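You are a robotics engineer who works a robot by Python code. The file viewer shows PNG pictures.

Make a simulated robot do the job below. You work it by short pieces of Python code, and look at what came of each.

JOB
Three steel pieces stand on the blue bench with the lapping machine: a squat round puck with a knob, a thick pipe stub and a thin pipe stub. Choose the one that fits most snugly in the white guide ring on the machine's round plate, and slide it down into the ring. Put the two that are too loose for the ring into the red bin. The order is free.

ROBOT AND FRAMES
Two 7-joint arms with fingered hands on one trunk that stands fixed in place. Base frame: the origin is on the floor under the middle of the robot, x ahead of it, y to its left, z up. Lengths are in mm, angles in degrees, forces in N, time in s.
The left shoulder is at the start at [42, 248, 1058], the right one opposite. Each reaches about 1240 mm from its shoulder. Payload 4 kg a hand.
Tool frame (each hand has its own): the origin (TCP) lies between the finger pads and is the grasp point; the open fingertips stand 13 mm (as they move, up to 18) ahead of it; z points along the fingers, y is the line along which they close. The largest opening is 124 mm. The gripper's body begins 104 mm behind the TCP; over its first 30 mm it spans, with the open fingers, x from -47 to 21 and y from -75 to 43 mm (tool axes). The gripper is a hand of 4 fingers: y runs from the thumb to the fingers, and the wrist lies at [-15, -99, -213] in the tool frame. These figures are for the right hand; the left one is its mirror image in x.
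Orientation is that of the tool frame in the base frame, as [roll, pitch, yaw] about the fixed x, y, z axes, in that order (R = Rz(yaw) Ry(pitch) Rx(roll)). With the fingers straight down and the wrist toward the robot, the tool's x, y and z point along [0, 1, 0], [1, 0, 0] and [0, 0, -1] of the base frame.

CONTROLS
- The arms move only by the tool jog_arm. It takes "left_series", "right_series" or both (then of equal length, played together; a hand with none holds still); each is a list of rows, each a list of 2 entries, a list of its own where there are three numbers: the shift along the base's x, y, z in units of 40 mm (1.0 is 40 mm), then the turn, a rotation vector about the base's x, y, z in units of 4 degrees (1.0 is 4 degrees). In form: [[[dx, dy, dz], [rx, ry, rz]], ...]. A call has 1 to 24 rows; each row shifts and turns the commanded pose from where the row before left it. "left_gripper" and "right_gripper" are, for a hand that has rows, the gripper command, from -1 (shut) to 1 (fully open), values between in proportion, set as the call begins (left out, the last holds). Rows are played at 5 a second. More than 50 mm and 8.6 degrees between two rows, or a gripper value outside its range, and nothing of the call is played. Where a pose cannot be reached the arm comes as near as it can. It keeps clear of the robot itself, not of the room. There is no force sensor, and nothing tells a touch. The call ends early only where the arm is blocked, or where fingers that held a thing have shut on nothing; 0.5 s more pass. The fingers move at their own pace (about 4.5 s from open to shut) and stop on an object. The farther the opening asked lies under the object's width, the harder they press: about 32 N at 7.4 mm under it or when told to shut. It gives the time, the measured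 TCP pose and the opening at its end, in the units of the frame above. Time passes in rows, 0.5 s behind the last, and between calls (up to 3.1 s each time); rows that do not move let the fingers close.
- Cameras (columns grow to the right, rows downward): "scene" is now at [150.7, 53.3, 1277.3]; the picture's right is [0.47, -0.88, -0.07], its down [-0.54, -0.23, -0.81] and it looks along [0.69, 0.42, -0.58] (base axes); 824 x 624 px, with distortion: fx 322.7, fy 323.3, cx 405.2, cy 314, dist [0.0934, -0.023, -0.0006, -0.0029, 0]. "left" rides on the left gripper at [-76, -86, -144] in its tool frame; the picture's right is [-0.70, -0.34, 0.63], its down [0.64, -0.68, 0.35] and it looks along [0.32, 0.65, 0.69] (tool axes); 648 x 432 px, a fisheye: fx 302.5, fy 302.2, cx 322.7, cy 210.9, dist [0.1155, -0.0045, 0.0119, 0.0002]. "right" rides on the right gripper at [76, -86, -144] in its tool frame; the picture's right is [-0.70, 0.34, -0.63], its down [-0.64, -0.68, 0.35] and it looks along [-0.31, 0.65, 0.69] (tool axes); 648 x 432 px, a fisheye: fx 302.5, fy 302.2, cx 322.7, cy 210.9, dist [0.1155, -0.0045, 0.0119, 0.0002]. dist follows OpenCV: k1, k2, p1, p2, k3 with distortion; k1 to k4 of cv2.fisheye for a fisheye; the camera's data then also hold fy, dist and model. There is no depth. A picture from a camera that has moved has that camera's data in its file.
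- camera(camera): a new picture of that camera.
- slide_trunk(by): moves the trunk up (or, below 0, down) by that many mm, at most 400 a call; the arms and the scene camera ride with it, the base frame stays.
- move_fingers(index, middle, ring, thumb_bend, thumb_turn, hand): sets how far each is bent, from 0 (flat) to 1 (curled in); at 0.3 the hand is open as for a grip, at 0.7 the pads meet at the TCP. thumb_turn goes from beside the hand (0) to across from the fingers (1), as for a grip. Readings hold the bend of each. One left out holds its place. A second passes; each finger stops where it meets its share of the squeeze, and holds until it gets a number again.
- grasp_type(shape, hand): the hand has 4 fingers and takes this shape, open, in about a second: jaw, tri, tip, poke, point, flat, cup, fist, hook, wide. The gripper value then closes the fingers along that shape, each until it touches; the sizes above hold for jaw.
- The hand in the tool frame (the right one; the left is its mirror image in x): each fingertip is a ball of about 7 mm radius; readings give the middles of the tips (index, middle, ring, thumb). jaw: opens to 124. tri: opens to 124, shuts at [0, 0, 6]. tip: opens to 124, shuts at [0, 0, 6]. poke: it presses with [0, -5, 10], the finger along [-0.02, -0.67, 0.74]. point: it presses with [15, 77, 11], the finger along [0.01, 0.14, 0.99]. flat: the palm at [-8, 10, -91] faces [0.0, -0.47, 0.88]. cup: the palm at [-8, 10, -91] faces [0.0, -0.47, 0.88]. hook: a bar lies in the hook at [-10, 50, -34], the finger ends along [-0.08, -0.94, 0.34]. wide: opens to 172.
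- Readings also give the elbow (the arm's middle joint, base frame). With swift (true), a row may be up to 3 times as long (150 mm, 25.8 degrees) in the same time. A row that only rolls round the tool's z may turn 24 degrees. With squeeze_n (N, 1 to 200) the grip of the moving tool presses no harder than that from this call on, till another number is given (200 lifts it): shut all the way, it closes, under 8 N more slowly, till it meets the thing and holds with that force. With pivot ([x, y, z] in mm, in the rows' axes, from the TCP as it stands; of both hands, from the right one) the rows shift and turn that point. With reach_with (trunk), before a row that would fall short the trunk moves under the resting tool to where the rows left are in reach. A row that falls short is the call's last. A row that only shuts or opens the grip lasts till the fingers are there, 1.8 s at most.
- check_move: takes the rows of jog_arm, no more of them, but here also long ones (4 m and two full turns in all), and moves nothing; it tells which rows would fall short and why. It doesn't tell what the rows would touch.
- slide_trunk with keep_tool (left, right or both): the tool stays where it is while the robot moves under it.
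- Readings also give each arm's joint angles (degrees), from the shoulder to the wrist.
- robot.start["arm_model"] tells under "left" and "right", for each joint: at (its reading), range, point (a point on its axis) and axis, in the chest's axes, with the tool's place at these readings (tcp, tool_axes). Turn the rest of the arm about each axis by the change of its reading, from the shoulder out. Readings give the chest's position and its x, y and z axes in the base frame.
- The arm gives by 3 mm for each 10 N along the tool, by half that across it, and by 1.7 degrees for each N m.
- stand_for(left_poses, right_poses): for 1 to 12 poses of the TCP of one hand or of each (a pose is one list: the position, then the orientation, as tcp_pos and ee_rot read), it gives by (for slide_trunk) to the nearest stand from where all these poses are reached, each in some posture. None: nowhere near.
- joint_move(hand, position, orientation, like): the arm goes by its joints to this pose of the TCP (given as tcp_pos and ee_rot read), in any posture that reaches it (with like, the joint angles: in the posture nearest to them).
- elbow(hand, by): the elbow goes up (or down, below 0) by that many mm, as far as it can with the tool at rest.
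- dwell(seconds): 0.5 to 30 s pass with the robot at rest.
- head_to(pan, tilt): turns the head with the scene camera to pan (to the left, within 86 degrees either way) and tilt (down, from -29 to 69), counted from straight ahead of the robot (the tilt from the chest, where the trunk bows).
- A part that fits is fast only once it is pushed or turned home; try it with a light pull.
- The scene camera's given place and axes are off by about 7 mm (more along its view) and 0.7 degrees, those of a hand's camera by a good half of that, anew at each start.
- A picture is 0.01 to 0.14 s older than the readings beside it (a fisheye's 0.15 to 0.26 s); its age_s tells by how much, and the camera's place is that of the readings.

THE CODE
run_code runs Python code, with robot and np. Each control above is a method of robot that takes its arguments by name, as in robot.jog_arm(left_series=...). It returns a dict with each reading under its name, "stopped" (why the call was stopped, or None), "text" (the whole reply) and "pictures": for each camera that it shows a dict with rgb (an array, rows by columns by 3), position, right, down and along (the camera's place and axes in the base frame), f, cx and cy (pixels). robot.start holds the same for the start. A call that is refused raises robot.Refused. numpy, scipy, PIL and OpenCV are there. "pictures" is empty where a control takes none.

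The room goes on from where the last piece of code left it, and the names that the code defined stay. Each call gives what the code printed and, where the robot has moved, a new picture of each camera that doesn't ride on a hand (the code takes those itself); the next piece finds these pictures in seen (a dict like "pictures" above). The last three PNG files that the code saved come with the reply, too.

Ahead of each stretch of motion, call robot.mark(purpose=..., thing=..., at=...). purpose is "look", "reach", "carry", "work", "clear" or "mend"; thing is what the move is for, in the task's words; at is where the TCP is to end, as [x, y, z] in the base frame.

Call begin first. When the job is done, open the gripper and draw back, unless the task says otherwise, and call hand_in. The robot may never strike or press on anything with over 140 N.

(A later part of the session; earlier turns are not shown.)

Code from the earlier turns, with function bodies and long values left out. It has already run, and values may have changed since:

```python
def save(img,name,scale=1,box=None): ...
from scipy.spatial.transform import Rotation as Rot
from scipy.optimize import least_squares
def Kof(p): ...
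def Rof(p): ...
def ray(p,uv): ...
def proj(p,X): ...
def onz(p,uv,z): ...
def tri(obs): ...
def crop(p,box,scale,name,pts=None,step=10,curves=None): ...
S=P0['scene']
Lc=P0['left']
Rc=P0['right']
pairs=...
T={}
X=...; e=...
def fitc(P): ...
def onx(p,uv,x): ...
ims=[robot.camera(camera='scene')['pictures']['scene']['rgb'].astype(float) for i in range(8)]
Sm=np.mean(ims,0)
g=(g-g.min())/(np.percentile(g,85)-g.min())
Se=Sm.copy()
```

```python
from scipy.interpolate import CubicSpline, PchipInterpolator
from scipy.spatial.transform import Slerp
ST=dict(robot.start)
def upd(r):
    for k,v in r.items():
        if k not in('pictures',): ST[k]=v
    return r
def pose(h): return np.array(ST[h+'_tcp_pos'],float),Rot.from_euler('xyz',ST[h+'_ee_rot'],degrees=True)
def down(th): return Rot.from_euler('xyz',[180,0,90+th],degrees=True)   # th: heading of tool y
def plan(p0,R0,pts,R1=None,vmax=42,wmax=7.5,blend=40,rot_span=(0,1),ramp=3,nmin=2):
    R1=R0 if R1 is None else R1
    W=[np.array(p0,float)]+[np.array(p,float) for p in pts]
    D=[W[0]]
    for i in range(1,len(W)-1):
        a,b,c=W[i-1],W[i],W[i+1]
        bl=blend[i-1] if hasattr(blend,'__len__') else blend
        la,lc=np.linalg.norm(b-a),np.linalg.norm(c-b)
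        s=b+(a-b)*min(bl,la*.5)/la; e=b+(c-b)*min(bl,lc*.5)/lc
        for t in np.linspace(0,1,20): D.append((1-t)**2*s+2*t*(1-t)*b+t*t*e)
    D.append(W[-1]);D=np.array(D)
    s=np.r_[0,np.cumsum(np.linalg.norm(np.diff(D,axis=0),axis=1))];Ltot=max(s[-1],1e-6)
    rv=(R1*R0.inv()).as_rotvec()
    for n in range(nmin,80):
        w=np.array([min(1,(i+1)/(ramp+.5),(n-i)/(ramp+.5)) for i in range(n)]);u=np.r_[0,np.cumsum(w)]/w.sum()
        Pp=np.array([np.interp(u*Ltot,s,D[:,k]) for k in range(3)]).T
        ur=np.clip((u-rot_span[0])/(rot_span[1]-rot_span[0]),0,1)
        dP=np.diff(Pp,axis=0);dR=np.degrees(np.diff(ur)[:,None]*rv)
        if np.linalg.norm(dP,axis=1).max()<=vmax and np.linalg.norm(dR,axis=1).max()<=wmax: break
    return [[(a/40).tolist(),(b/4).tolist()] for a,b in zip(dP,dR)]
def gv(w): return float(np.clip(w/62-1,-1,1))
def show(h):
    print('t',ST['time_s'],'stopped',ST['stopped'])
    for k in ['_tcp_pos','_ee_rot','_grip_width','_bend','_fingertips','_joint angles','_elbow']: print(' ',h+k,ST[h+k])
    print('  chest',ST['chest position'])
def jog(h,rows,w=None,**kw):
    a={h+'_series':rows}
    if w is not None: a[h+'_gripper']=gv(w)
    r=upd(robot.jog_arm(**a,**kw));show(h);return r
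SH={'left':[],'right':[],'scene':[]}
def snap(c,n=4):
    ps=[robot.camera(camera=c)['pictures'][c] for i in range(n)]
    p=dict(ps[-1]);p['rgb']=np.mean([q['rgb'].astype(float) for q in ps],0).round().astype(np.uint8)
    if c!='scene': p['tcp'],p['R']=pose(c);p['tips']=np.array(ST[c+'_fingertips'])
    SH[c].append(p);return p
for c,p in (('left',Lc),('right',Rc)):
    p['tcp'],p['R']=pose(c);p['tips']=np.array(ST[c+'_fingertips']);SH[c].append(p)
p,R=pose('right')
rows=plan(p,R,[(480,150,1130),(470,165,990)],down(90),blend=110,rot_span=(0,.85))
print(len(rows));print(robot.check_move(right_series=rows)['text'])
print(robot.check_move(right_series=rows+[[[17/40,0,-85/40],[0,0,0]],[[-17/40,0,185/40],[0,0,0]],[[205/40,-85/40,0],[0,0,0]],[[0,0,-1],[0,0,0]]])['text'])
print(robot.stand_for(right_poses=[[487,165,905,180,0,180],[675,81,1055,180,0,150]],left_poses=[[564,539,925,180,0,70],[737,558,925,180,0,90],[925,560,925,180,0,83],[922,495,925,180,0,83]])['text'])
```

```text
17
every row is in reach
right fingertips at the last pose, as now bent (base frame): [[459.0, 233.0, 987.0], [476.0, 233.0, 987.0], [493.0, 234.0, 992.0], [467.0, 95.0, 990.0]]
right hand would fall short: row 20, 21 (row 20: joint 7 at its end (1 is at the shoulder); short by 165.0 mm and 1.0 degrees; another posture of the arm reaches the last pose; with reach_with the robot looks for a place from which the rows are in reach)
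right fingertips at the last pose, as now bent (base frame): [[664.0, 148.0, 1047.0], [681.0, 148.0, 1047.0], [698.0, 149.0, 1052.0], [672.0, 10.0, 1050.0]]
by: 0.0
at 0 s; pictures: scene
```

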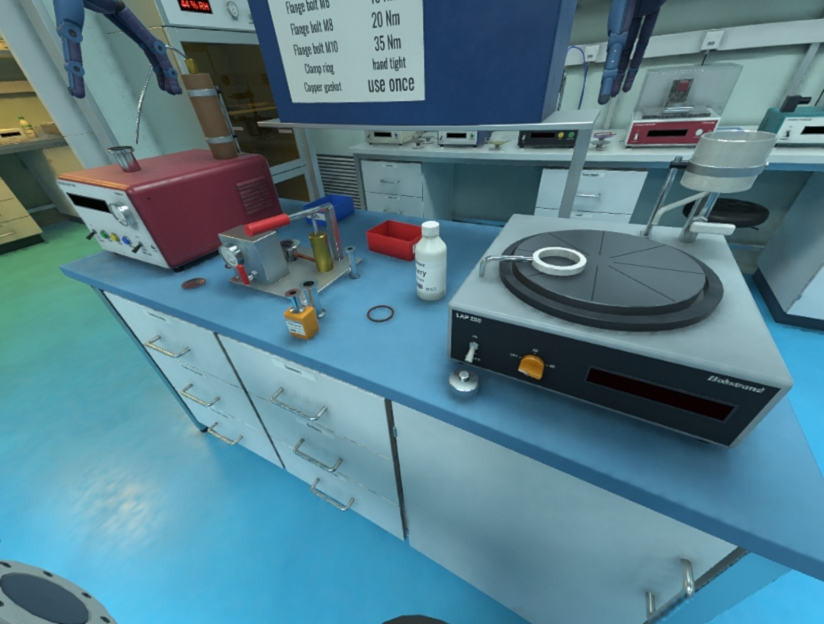

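```python
def cam_in_tool(p):
    Rt=p['R'].as_matrix(); return Rt.T@(p['position']-p['tcp']),Rt.T@Rof(p)
CT={'left':cam_in_tool(Lc),'right':cam_in_tool(Rc)}
print(CT)
def vcam(h,tcp,R):
    q=dict(SH[h][0]);t,Rc_=CT[h];M=R.as_matrix()@Rc_
    q['position']=np.array(tcp)+R.apply(t);q['right'],q['down'],q['along']=M.T;return q
for tcp,th in (((478,158,1080),90),((470,165,1040),90),((470,165,990),90),((480,165,940),90),((487,165,907),90),((640,95,1110),45),((675,81,1085),45)):
    q=vcam('right',tcp,down(th));print(tcp,'puck',proj(q,(487,165,900)),'ring',proj(q,(675,81,1028)),'switch',proj(q,(518,168,908)))
p,R=pose('right')
rows=plan(p,R,[(475,155,1130),(472,165,1030)],down(90),blend=110,rot_span=(0,.95))
print(len(rows))
print(robot.check_move(right_series=rows+[[[15/40,0,-125/40],[0,0,0]],[[-17/40,0,185/40],[0,0,-2]],[[205/40,-85/40,0],[0,0,-10]],[[0,0,-1],[0,0,0]]])['text'])
p,R=pose('left')
rowsL=plan(p,R,[(564,539,1130),(564,539,1000)],down(-20),blend=110)
print(len(rowsL))
print(robot.check_move(left_series=rowsL+[[[0,0,-2],[0,0,0]],[[0,-1,3],[0,0,0]],[[9,0,0],[0,0,3]],[[0,0,-3],[0,0,0]],[[0,0,3],[0,0,0]],[[-4.7,1.5,0],[0,0,0]],[[0,0,-3],[0,0,0]],[[0,0,3],[0,0,0]],[[4.7,0,0],[0,0,0]],[[0,0,-3],[0,0,0]]])['text'])
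```

```text
{'left': (array([ -75.55,  -87.52, -144.85]), array([[-0.7 ,  0.64,  0.32],
       [-0.33, -0.68,  0.65],
       [ 0.63,  0.35,  0.69]])), 'right': (array([  78.25,  -87.95, -144.98]), array([[-0.7 , -0.64, -0.32],
       [ 0.34, -0.68,  0.65],
       [-0.63,  0.35,  0.69]]))}
(478, 158, 1080) puck [218.61 306.61] ring [399.1 468.8] switch [245.09 319.  ]
(470, 165, 1040) puck [236.26 313.12] ring [439.61 487.04] switch [265.51 326.4 ]
(470, 165, 990) puck [260.36 308.25] ring [496.19 498.36] switch [293.56 323.18]
(480, 165, 940) puck [282.97 293.7 ] ring [561.91 507.63] switch [321.71 311.49]
(487, 165, 907) puck [302.95 280.03] ring [615.13 512.52] switch [346.2  300.47]
(640, 95, 1110) puck [ 46.33 264.16] ring [287.62 303.69] switch [ 77.78 256.88]
(675, 81, 1085) puck [  3.02 246.12] ring [263.95 291.7 ] switch [ 37.07 238.56]
16
every row is in reach
right fingertips at the last pose, as now bent (base frame): [[718.0, 131.0, 1047.0], [729.0, 118.0, 1047.0], [741.0, 106.0, 1052.0], [621.0, 33.0, 1050.0]]
12
every row is in reach
left fingertips at the last pose, as now bent (base frame): [[989.0, 540.0, 918.0], [992.0, 556.0, 918.0], [995.0, 573.0, 923.0], [854.0, 566.0, 921.0]]
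at 0 s; pictures: scene
```

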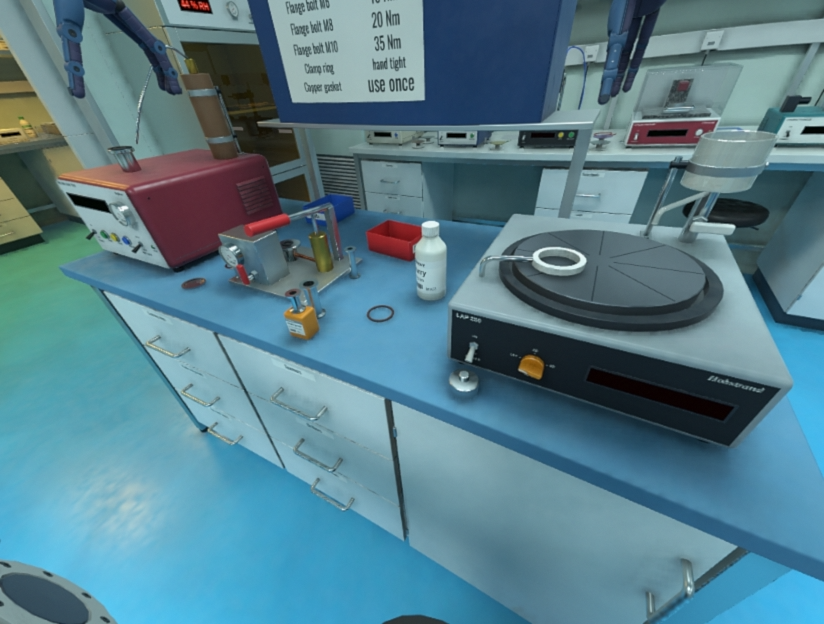

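```python
robot.mark(purpose='reach',thing='squat round puck with a knob',at=[487,165,907])
upd(robot.grasp_type(shape='tri',hand='right'));show('right')
p,R=pose('right')
rows=plan(p,R,[(478,158,1130),(476,165,1000)],down(90),blend=110,rot_span=(0,.9))
jog('right',rows,w=66)
r1=snap('right')
crop(r1,(0,0,648,432),2,'a.png',step=20)
crop(r1,(210,250,350,370),8,'b.png',step=10)
```

```text
t 0.9 stopped None
  right_tcp_pos [884.9, 81.2, 1215.7]
  right_ee_rot [-179.9, 0.1, 90.0]
  right_grip_width 124.0
  right_bend [0.3, 0.3, 0.94, 0.3, 0.98]
  right_fingertips [[8.7, 69.3, 4.7], [-9.2, 68.3, 5.1], [-23.6, -9.9, -63.8], [-1.2, -69.2, 1.2]]
  right_joint angles [124.0, 10.7, -86.2, 65.2, -101.5, 86.3, -125.4]
  right_elbow [510.0, -308.1, 1277.6]
  chest [8.3, 4.0, 1062.7]
t 5.5 stopped None
  right_tcp_pos [473.5, 164.3, 1001.8]
  right_ee_rot [-179.9, -0.3, -179.8]
  right_grip_width 65.8
  right_bend [0.49, 0.49, 0.95, 0.49, 1.0]
  right_fingertips [[8.1, 40.7, 4.7], [-9.7, 39.5, 4.5], [-23.4, -10.5, -66.4], [-0.5, -41.5, 5.8]]
  right_joint angles [102.8, 21.3, -73.5, 120.3, -84.8, 66.9, -168.6]
  right_elbow [538.6, -403.5, 1100.7]
  chest [7.0, 3.5, 1062.6]
at 6 s; pictures: scene, a.png, b.png
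```

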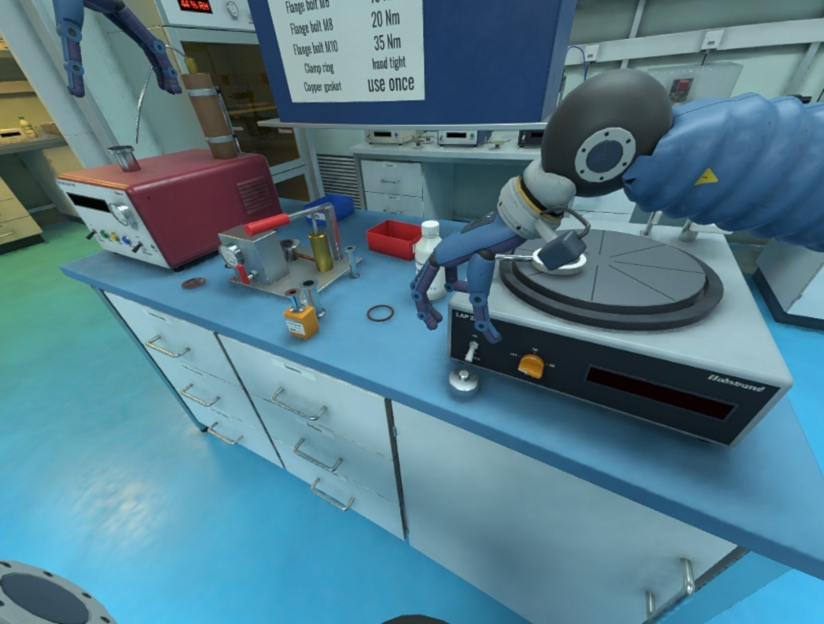

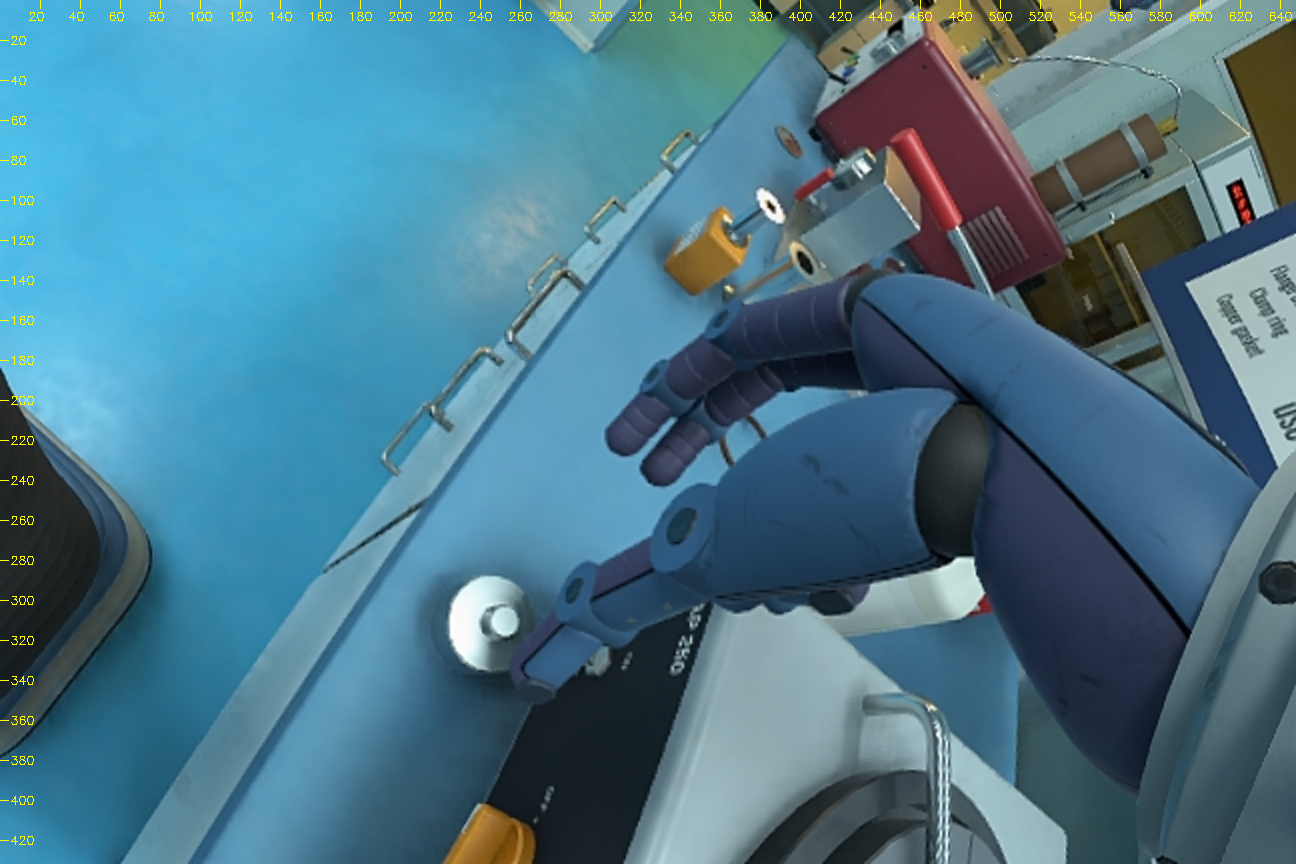

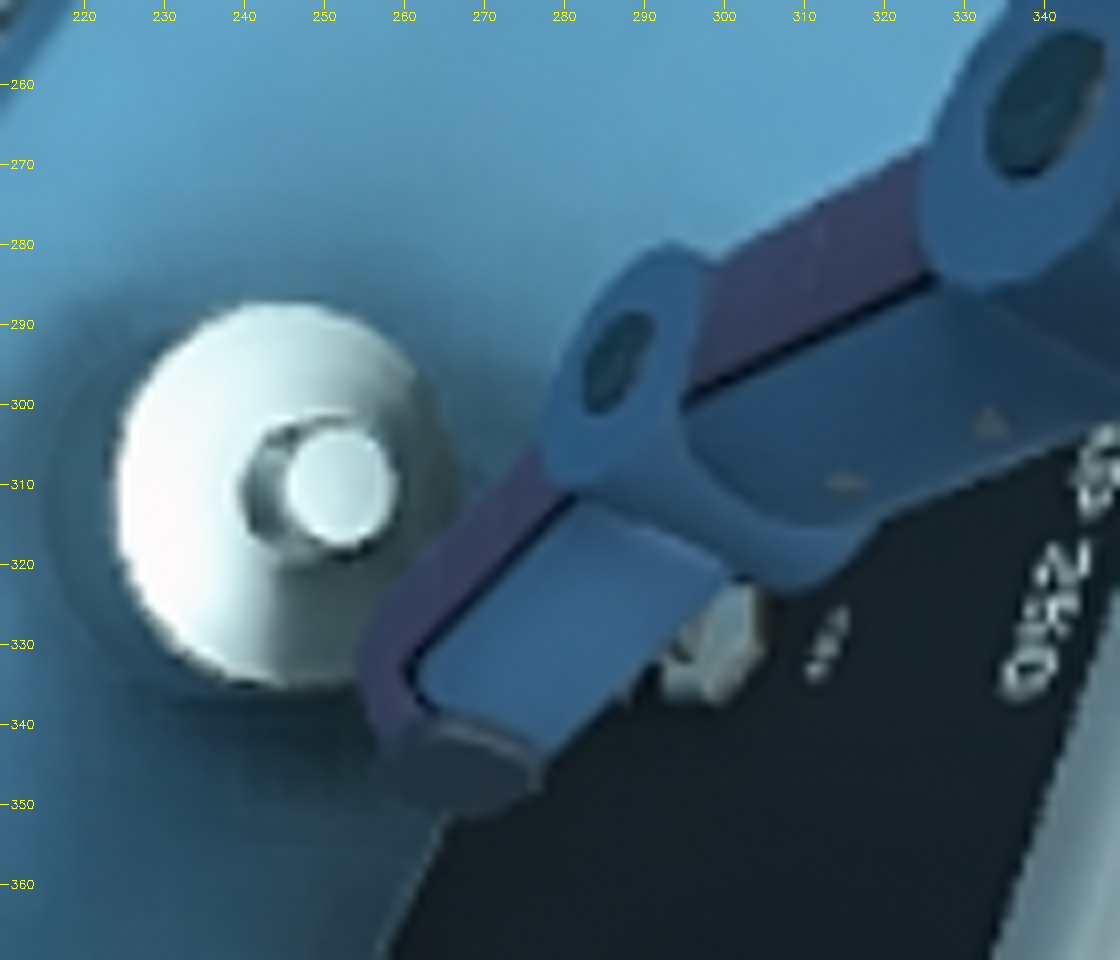

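```python
s1=snap('scene')
print(s1['position'],s1['along'],S['position'],S['along'])
def tipsw(p): return p['tcp']+p['R'].apply(p['tips'])
print(proj(s1,tipsw(r1)));print(proj(r1,tipsw(r1)))
crop(s1,(400,280,520,410),9,'a.png',pts=proj(s1,tipsw(r1)))
crop(r1,(280,50,490,260),5,'b.png',pts=proj(r1,tipsw(r1)))
crop(r1,(240,270,540,432),4,'c.png',pts=proj(r1,tipsw(r1)))
print(tri([(S,(463.5,374)),(r1,(252.3,310))]),tri([(S,(463.3,379.7)),(r1,(245.5,311.3))]))
print(cam_in_tool(r1))
```

```text
[ 150.4   52.8 1276.5] [ 0.69  0.42 -0.58] [ 150.7   53.3 1277.3] [ 0.69  0.42 -0.58]
[[431.64 328.91]
 [437.62 321.81]
 [478.15 279.66]
 [492.86 341.3 ]]
[[316.82 224.58]
 [334.18 241.61]
 [420.94 296.75]
 [274.41 341.31]]
(array([488.51, 163.67, 904.9 ]), [np.float64(1.3085842367527898), np.float64(1.3085842367528193)]) (array([487.81, 163.26, 893.12]), [np.float64(1.438214290846169), np.float64(1.4382142908461402)])
(array([  76.96,  -86.39, -144.65]), array([[-0.7 , -0.64, -0.32],
       [ 0.34, -0.68,  0.65],
       [-0.63,  0.35,  0.69]]))
at 6 s; pictures: a.png, b.png, c.png
```

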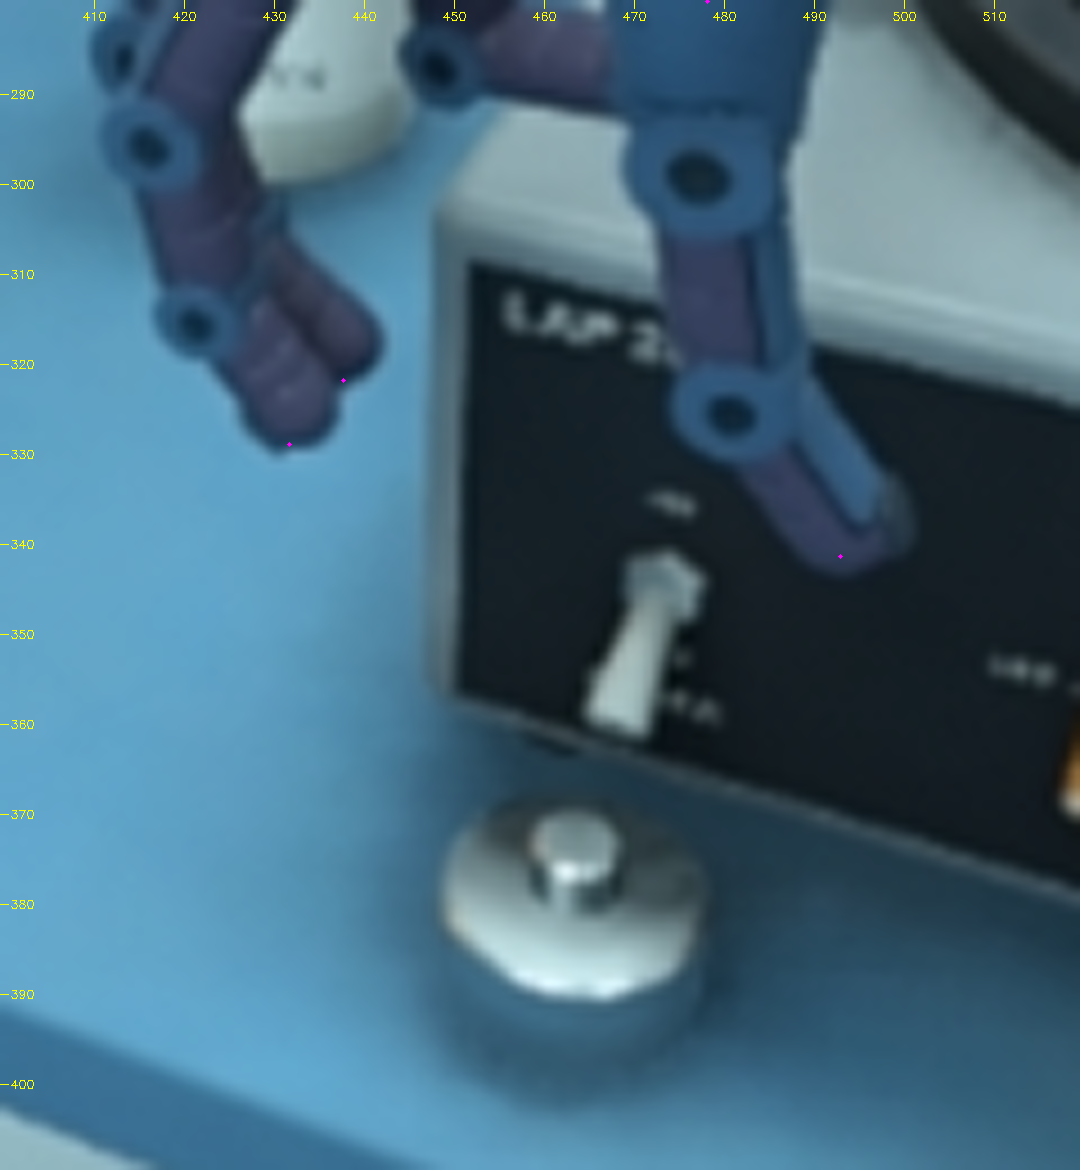

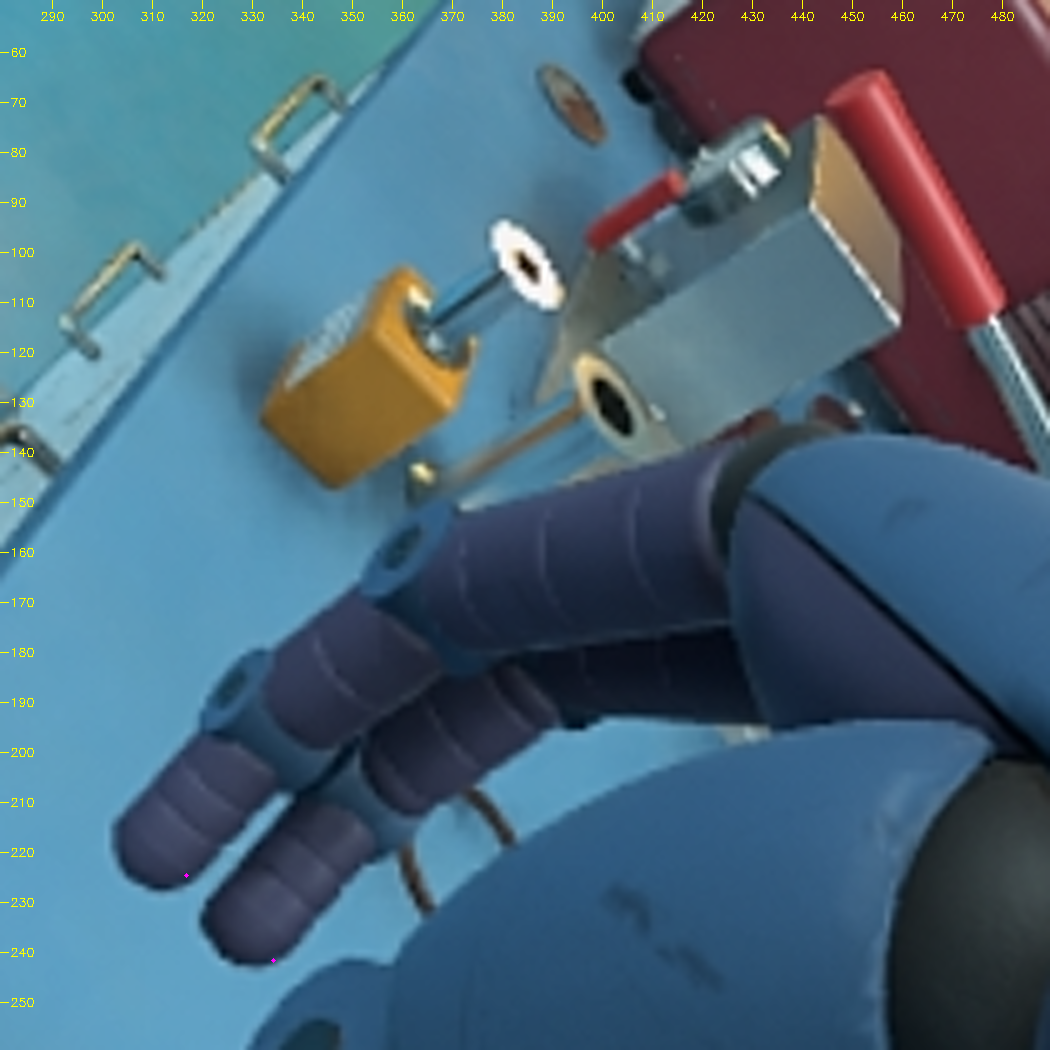

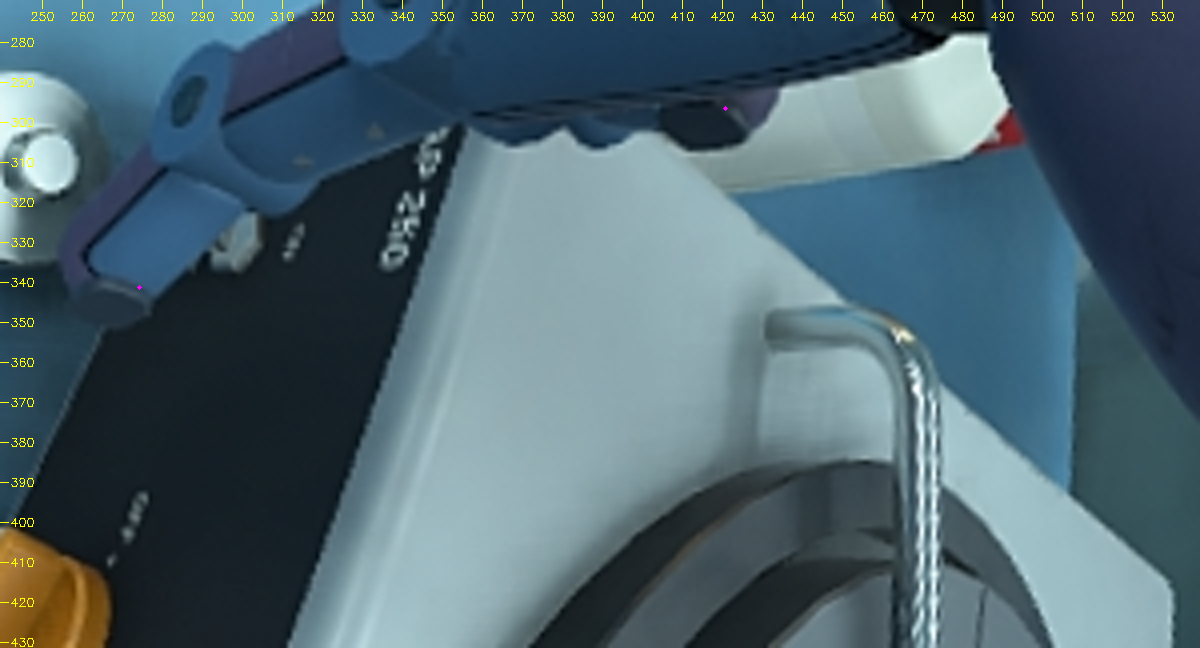

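```python
print(proj(S,tipsw(Lc)));print(proj(Lc,tipsw(Lc)));print(proj(S,tipsw(Rc)));print(proj(Rc,tipsw(Rc)))
crop(S,(50,40,200,120),8,'a.png',pts=proj(S,tipsw(Lc)))
crop(Lc,(250,150,450,430),4,'b.png',pts=proj(Lc,tipsw(Lc)))
crop(Rc,(220,150,400,420),4,'c.png',pts=proj(Rc,tipsw(Rc)))
```

```text
[[180.22 100.23]
 [174.11 100.05]
 [167.46  96.62]
 [ 83.47 103.7 ]]
[[317.27 196.31]
 [301.84 210.62]
 [282.07 221.27]
 [391.26 386.28]]
[[601.53  96.13]
 [612.96  95.44]
 [625.27  90.66]
 [602.43 102.29]]
[[331.4  197.03]
 [346.26 213.52]
 [365.87 222.62]
 [260.61 389.04]]
at 6 s; pictures: a.png, b.png, c.png
```

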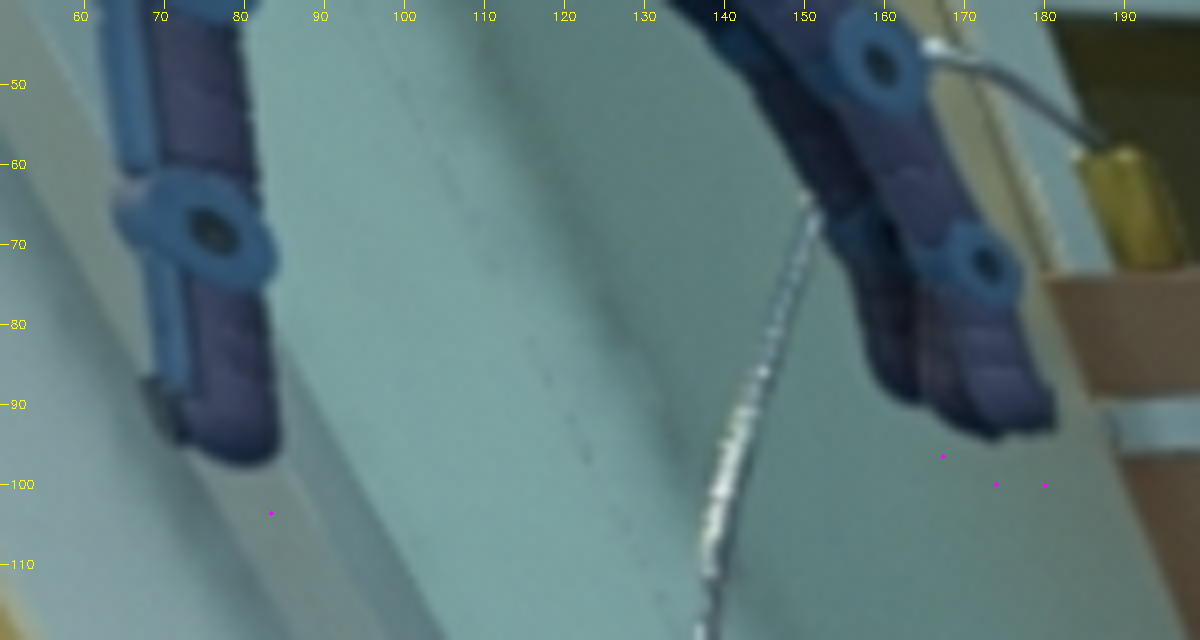

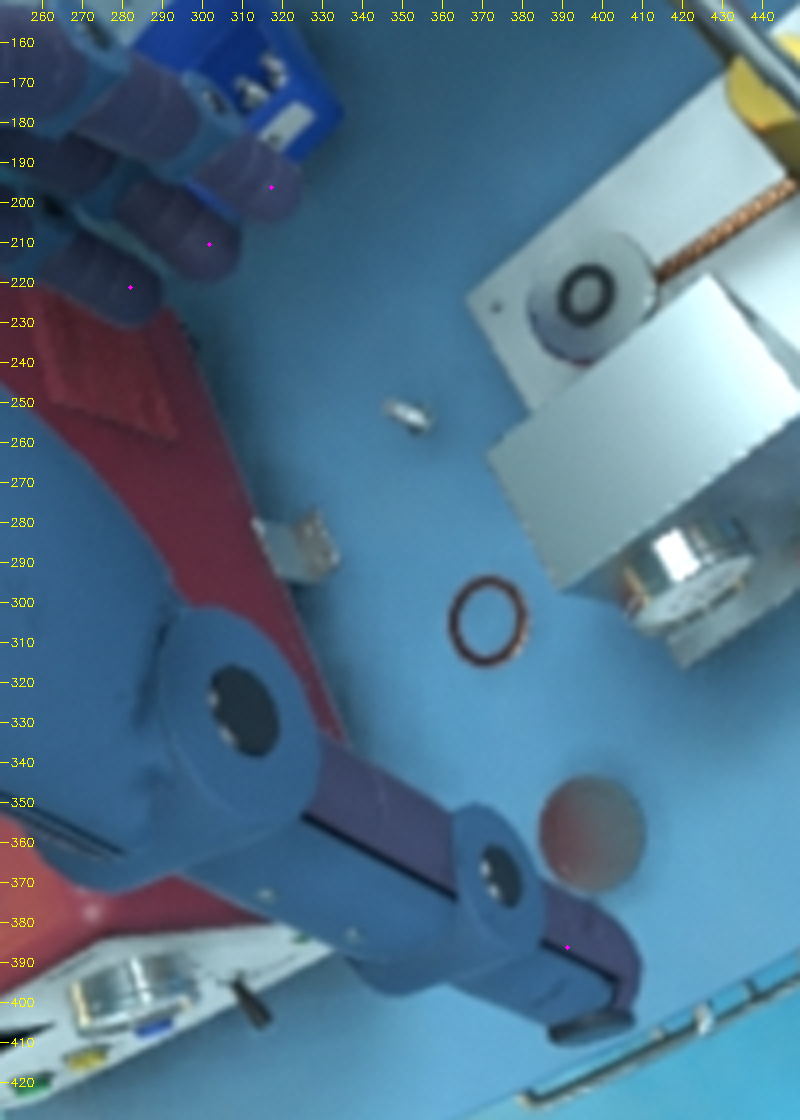

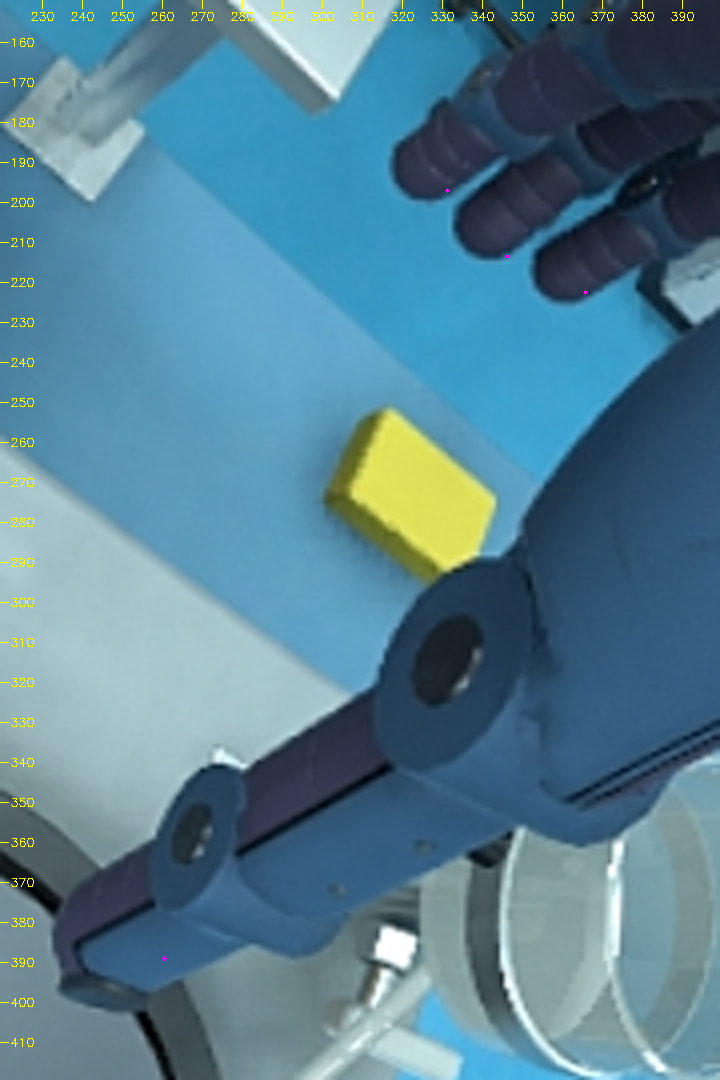

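```python
S['cam']='scene';s1['cam']='scene';Lc['cam']='left';Rc['cam']='right';r1['cam']='right'
OBS={}
def add(k,*o):
    OBS.setdefault(k,[]).extend(o)
for k,(a,b) in pairs.items():
    if k not in('red_handle_end','thick_bot'): add(k,(S,a),(Lc,b))
for k,(a,b) in {'mach_fl':((513,213.7),(140,195.5)),'shelf_corner':((593,121),(304.5,174)),'board_corner':((540,122.5),(227,98)),
  'g1':((548,232.3),(126,354.5)),'g2':((603.3,230.7),(215.5,366.5)),'g0':((517,249),(37,416))}.items(): add(k,(S,a),(Rc,b))
add('bin_fr',(Lc,(450.7,55.7)),(Rc,(28,101)))
add('gauge_top',(r1,(384.8,102.6)));add('thick_top',(r1,(402.3,130.8)))
add('knob_top',(S,(463.5,374)),(s1,(463.4,373.5)),(r1,(252.3,310)))
add('disc',(S,(193.7,283.3)),(Lc,(397.5,357.7)),(r1,(393.8,70.4)))
add('box_nr',(S,(253.5,242)),(r1,(441.7,91)))
add('box_nl',(S,(217.7,233.7)),(r1,(443.3,72.5)),(Lc,(389,297.5)))
add('box_fr',(S,(275.3,231.3)),(r1,(459.3,114)),(Lc,(426.7,217.7)))
add('on',(S,(474.3,336.3)),(s1,(474.1,335.4)),(r1,(312.8,330.2)))
add('post',(S,(481.3,275.3)),(r1,(432.5,351.7)))
add('mach_fl',(r1,(532.5,416)))
KN=[]
def known(p,hp,d):
    for i,uv in d.items(): KN.append((p,tipsw(hp)[i],uv,2.5 if (i==3 and p['cam']!='scene') else 1.0))
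known(s1,r1,{0:(431.6,324.3),1:(437.2,317.3),3:(493.3,337)})
known(r1,r1,{0:(311.8,217.7),1:(330.2,232.7),3:(267.5,335.5)})
known(S,Lc,{0:(176,89),2:(163,85),3:(78.5,91.5)})
known(Lc,Lc,{0:(315.8,196),1:(300.5,210.5),2:(280.5,222),3:(396,391)})
known(Rc,Rc,{0:(326.3,190.5),1:(342.2,205),2:(361.7,215.8),3:(246.5,384)})
CAL={c:np.zeros(6) for c in('scene','left','right')}
def cor(p,cal=None,ex=None):
    c=(cal or CAL)[p['cam']];q=dict(p);R=Rof(p)
    if ex is None: ex=p.get('ex',np.zeros(6))
    c=c+ex
    q['position']=np.array(p['position'])+R@c[:3];M=R@Rot.from_rotvec(np.radians(c[3:])).as_matrix()
    q['right'],q['down'],q['along']=M.T;return q
def bundle(verbose=True):
    keys=[k for k in OBS if len(OBS[k])>1];cams=['scene','left','right']
    pics={}
    for k in keys:
        for p,_ in OBS[k]: pics[id(p)]=p
    for p,*_ in KN: pics[id(p)]=p
    ids=list(pics)
    X0=np.array([tri([(cor(p),uv) for p,uv in OBS[k]])[0] for k in keys])
    x0=np.r_[np.concatenate([CAL[c] for c in cams]),np.zeros(6*len(ids)),X0.ravel()]
    per={i:[] for i in ids}
    for j,k in enumerate(keys):
        for p,uv in OBS[k]: per[id(p)].append((j,None,uv,.6,k))
    for p,X,uv,sg in KN: per[id(p)].append((None,X,uv,sg,'tip'))
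    def res(x,lab=None):
        cal={c:x[6*i:6*i+6] for i,c in enumerate(cams)};E=x[18:18+6*len(ids)].reshape(-1,6);X=x[18+6*len(ids):].reshape(-1,3)
        out=[cal['scene']/[4,4,7,.5,.5,.5],cal['left']/[2.5,2.5,4,.3,.3,.3],cal['right']/[2.5,2.5,4,.3,.3,.3],(E/[.6,.6,.6,.12,.12,.12]).ravel()]
        for n,i in enumerate(ids):
            q=cor(pics[i],cal,E[n]);o=per[i]
            d=(proj(q,[X[j] if j is not None else Y for j,Y,*_ in o]).reshape(-1,2)-np.array([a[2] for a in o]))
            if lab is not None:
                for a,dd in zip(o,d):
                    if np.linalg.norm(dd)>1.5: print('  res',pics[i]['cam'],n,a[4],a[2],dd)
            out.append((d/np.array([a[3] for a in o])[:,None]).ravel())
        return np.concatenate(out)
    r=least_squares(res,x0,loss='soft_l1',f_scale=1.5)
    for i,c in enumerate(cams): CAL[c]=r.x[6*i:6*i+6]
    for n,i in enumerate(ids): pics[i]['ex']=r.x[18+6*n:24+6*n]
    X=r.x[18+6*len(ids):].reshape(-1,3)
    sd=np.sqrt(np.diag(np.linalg.inv(r.jac.T@r.jac)))[18+6*len(ids):].reshape(-1,3)
    for k,x,s_ in zip(keys,X,sd):
        T[k]=x
        if verbose is True or (verbose and k in verbose): print(k,x,s_)
    print(CAL);res(r.x,1)
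bundle()
for k,(a,b) in {'thumb_ip':((481,325.3),(286.7,294.6)),'thumb_mp':((477,299.3),(340.3,262.3)),'idx_dip':((421.3,315.6),(325.3,186.6)),'idx_pip':((416,295.7),(359.8,158.6))}.items():
    X,e=tri([(cor(s1),a),(cor(r1),b)]);print(k,r1['R'].inv().apply(X-r1['tcp']),e)
```

```text
oring [623.23 404.48 854.01] [1.75 1.61 2.32]
thin_top [743.31 558.74 930.7 ] [1.93 1.59 2.2 ]
thin_bot [742.85 558.73 853.48] [2.14 1.79 2.65]
thick_top [566.95 538.83 931.  ] [1.21 1.47 1.4 ]
gauge_top [503.99 514.91 950.65] [1.1  1.46 1.25]
bottle_top [ 742.9   335.31 1021.34] [1.88 1.4  1.86]
bin_nl [889.46 610.92 910.11] [2.93 1.97 2.89]
bin_fl [995.6  598.05 910.37] [3.76 2.15 3.25]
bin_nr [871.17 457.55 912.87] [2.67 1.7  2.7 ]
bin_nr_b [870.83 457.69 854.98] [2.84 1.82 3.08]
bin_nl_b [892.17 611.13 852.45] [3.16 2.15 3.34]
plate_corner [818.6  585.26 861.93] [2.55 1.91 2.9 ]
mach_fl [956.4  211.72 983.46] [1.87 1.05 2.13]
shelf_corner [1000.19   96.45 1162.01] [2.38 0.86 2.06]
board_corner [1002.15  195.5  1162.1 ] [2.5  0.92 2.06]
g1 [ 800.27  114.15 1010.34] [1.22 0.79 1.78]
g2 [ 837.75   24.94 1009.45] [1.3  0.96 1.91]
g0 [ 710.63  150.76 1010.17] [1.29 0.83 1.56]
bin_fr [977.   443.15 911.02] [2.23 2.06 2.57]
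knob_top [503.99 168.58 880.9 ] [1.64 1.1  2.83]
disc [539.89 923.31 854.46] [1.75 2.81 2.5 ]
box_nr [600.9  714.4  979.33] [3.   5.49 2.46]
box_nl [600.97 834.27 979.37] [1.46 1.92 1.83]
box_fr [667.34 715.21 980.29] [1.47 1.58 1.64]
on [541.7  166.29 931.95] [2.33 1.22 2.89]
post [638.57 189.7  986.23] [6.73 2.87 4.38]
{'scene': array([-4.25,  3.87,  3.93, -0.34,  0.57, -0.46]), 'left': array([ 0.3 , -1.39,  4.29, -0.36,  0.06,  0.14]), 'right': array([ 2.57,  4.09,  3.39, -0.36,  0.2 , -0.2 ])}
  res scene 0 tip (78.5, 91.5) [-1.51 -0.48]
  res left 1 tip (396, 391) [-3.66  0.17]
  res right 3 tip (246.5, 384) [ 4.8  -0.96]
thumb_ip [ 10.7  -27.04 -17.21] [np.float64(0.3415096298844186), np.float64(0.3415096298843283)]
thumb_mp [ 14.56 -20.5  -56.38] [np.float64(0.41876039557311107), np.float64(0.4187603955731272)]
idx_dip [ 17.4   51.29 -13.65] [np.float64(0.09608793213691798), np.float64(0.09608793213708855)]
idx_pip [ 18.99  56.9  -44.42] [np.float64(0.049587429123647345), np.float64(0.04958742912377221)]
at 6 s; pictures: none, as the robot has not moved
```

```python
crop(r1,(400,0,648,250),5,'a.png')
crop(S,(40,0,440,290),3.3,'b.png',step=20)
crop(Lc,(0,0,330,432),3,'c.png',step=20)
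```

```text
at 6 s; pictures: a.png, b.png, c.png
```

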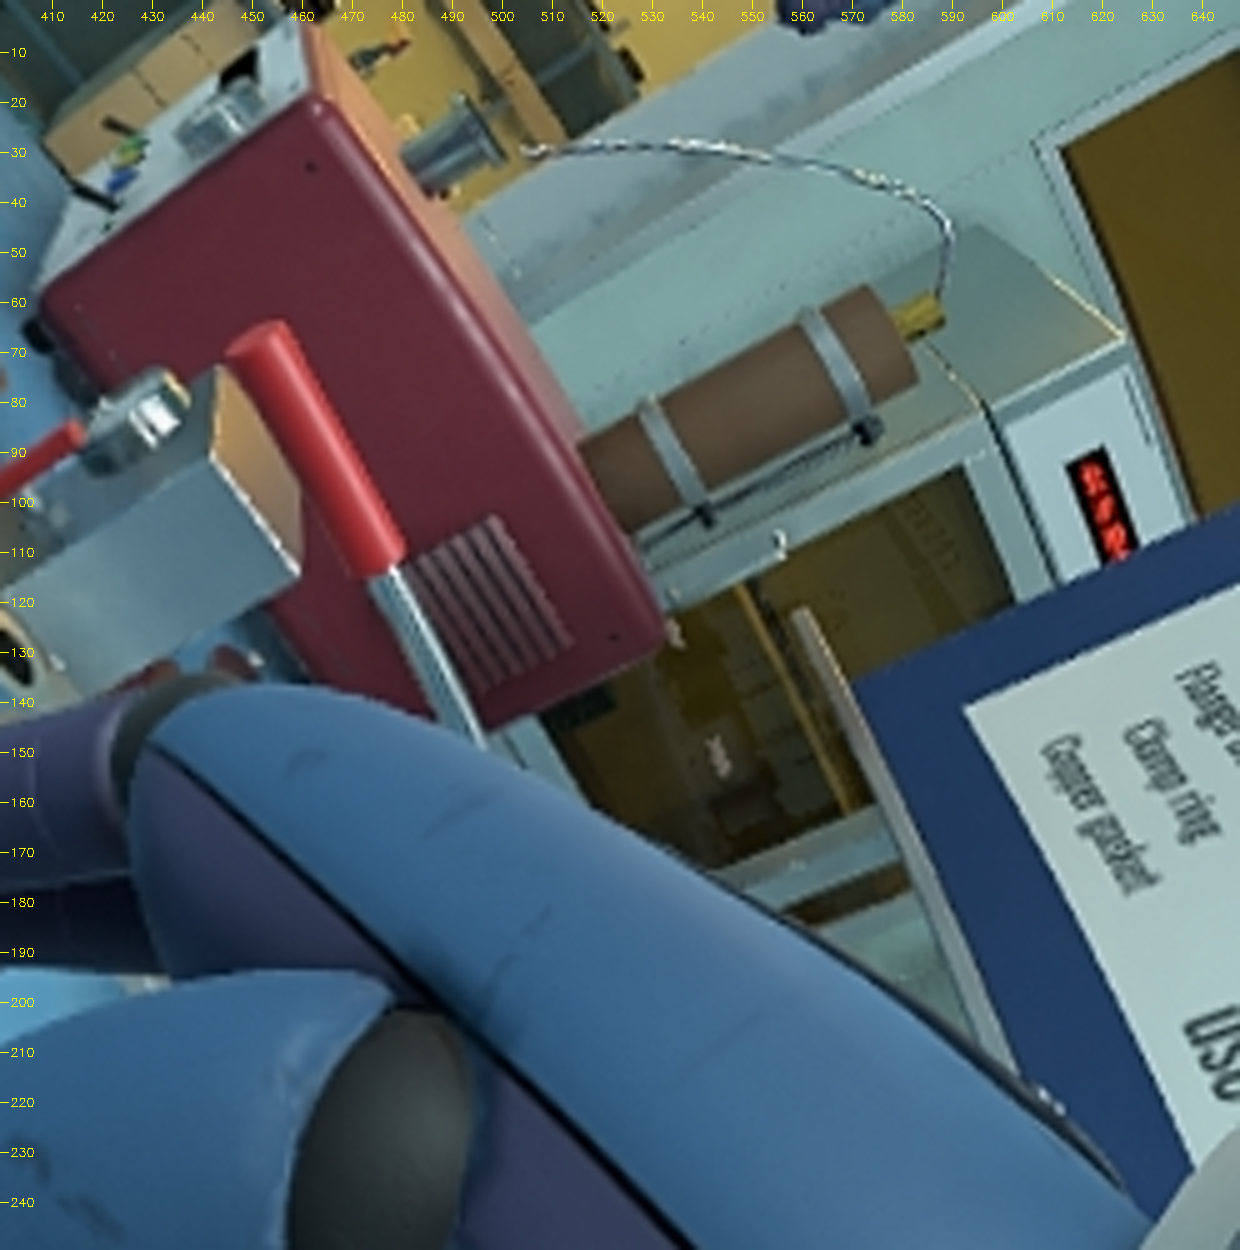

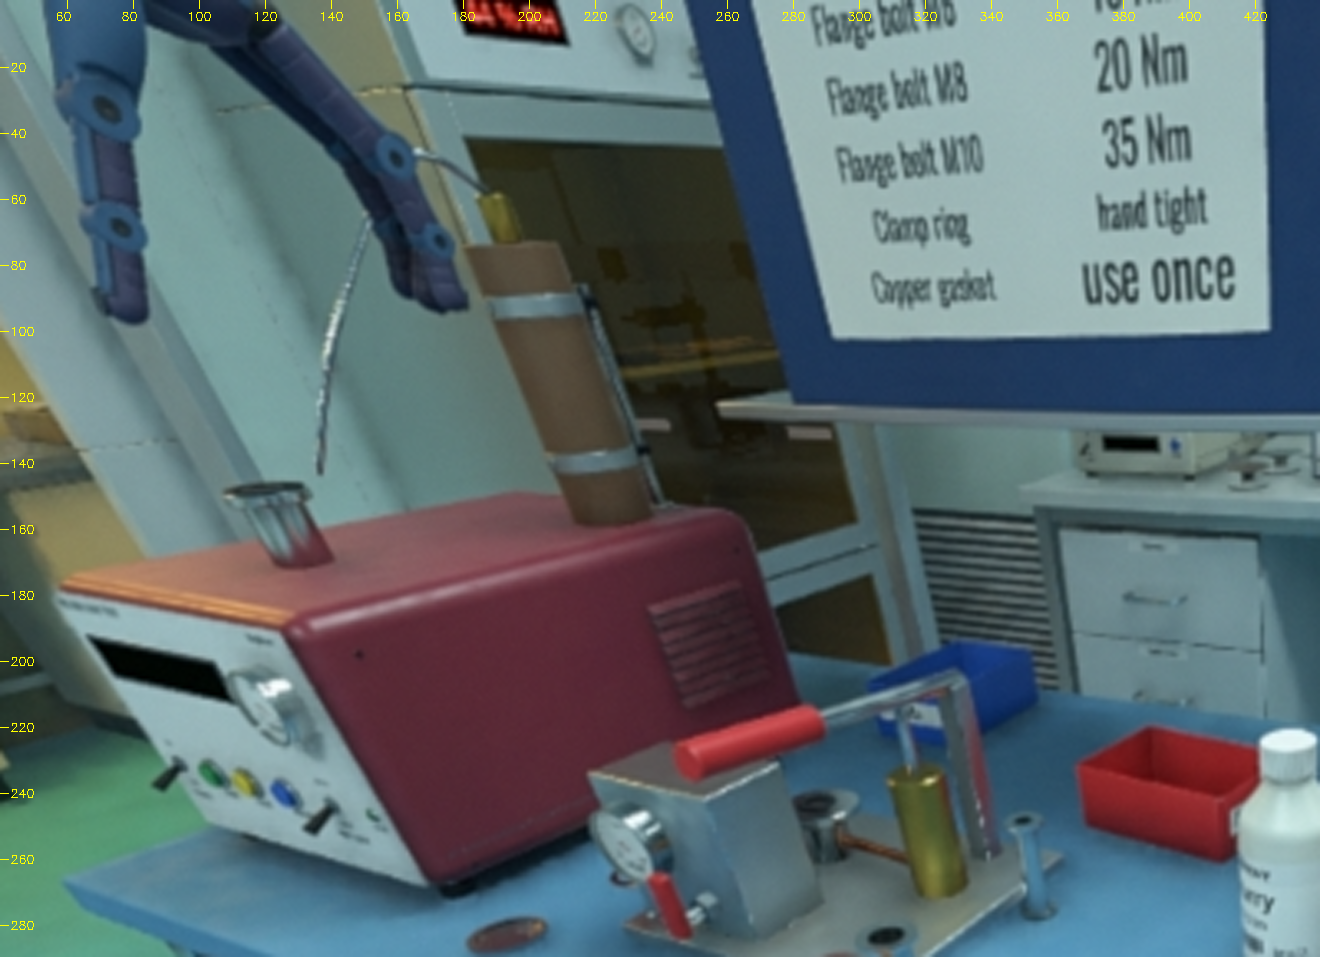

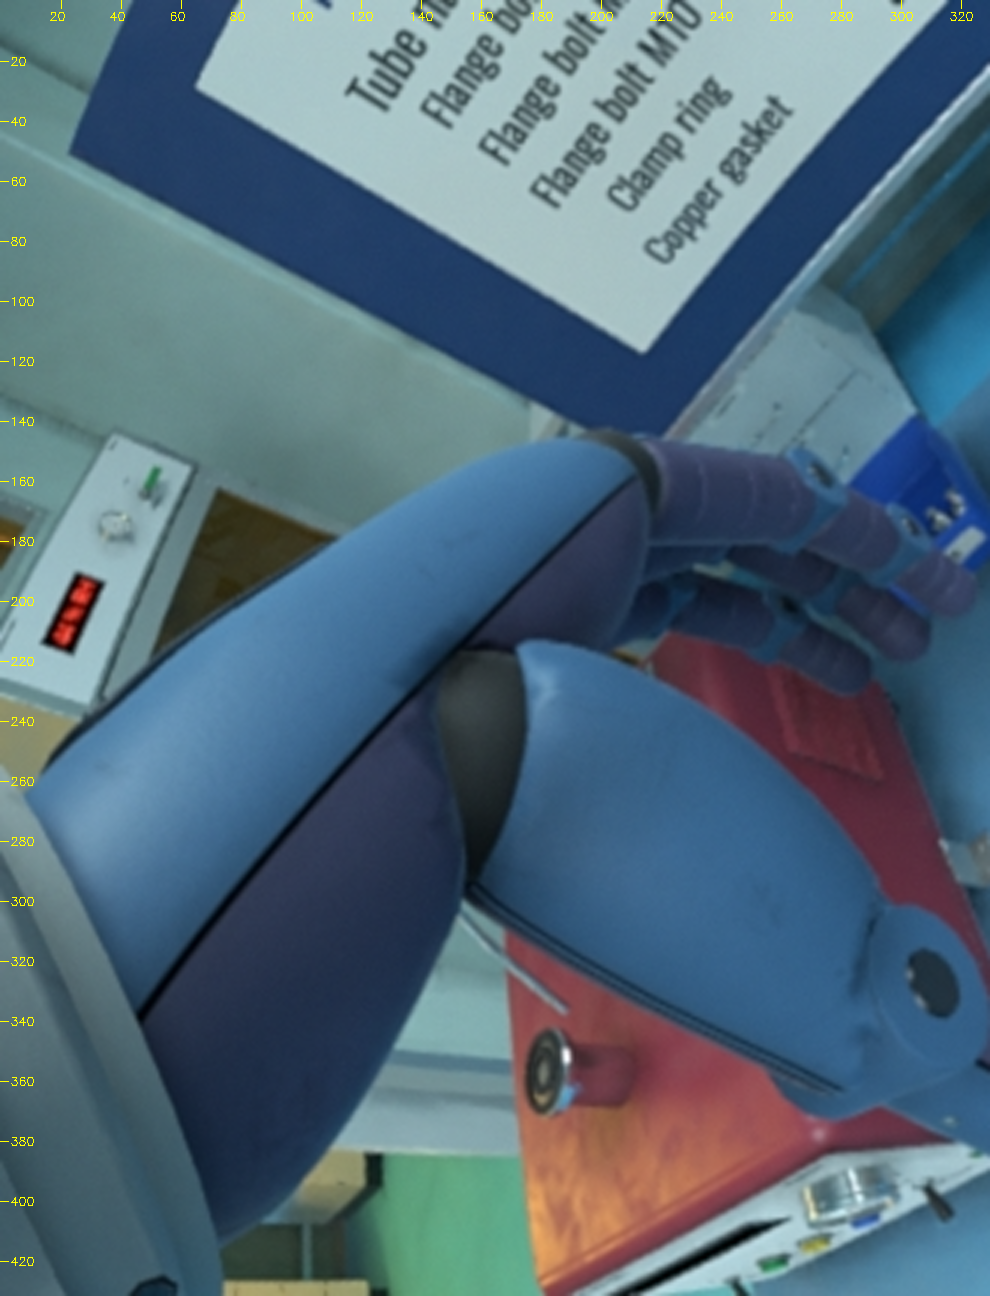

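```python
crop(r1,(200,280,370,432),7,'a.png')
crop(s1,(440,290,570,410),9,'b.png')
crop(s1,(400,160,600,350),6,'c.png')
```

```text
at 6 s; pictures: a.png, b.png, c.png
```

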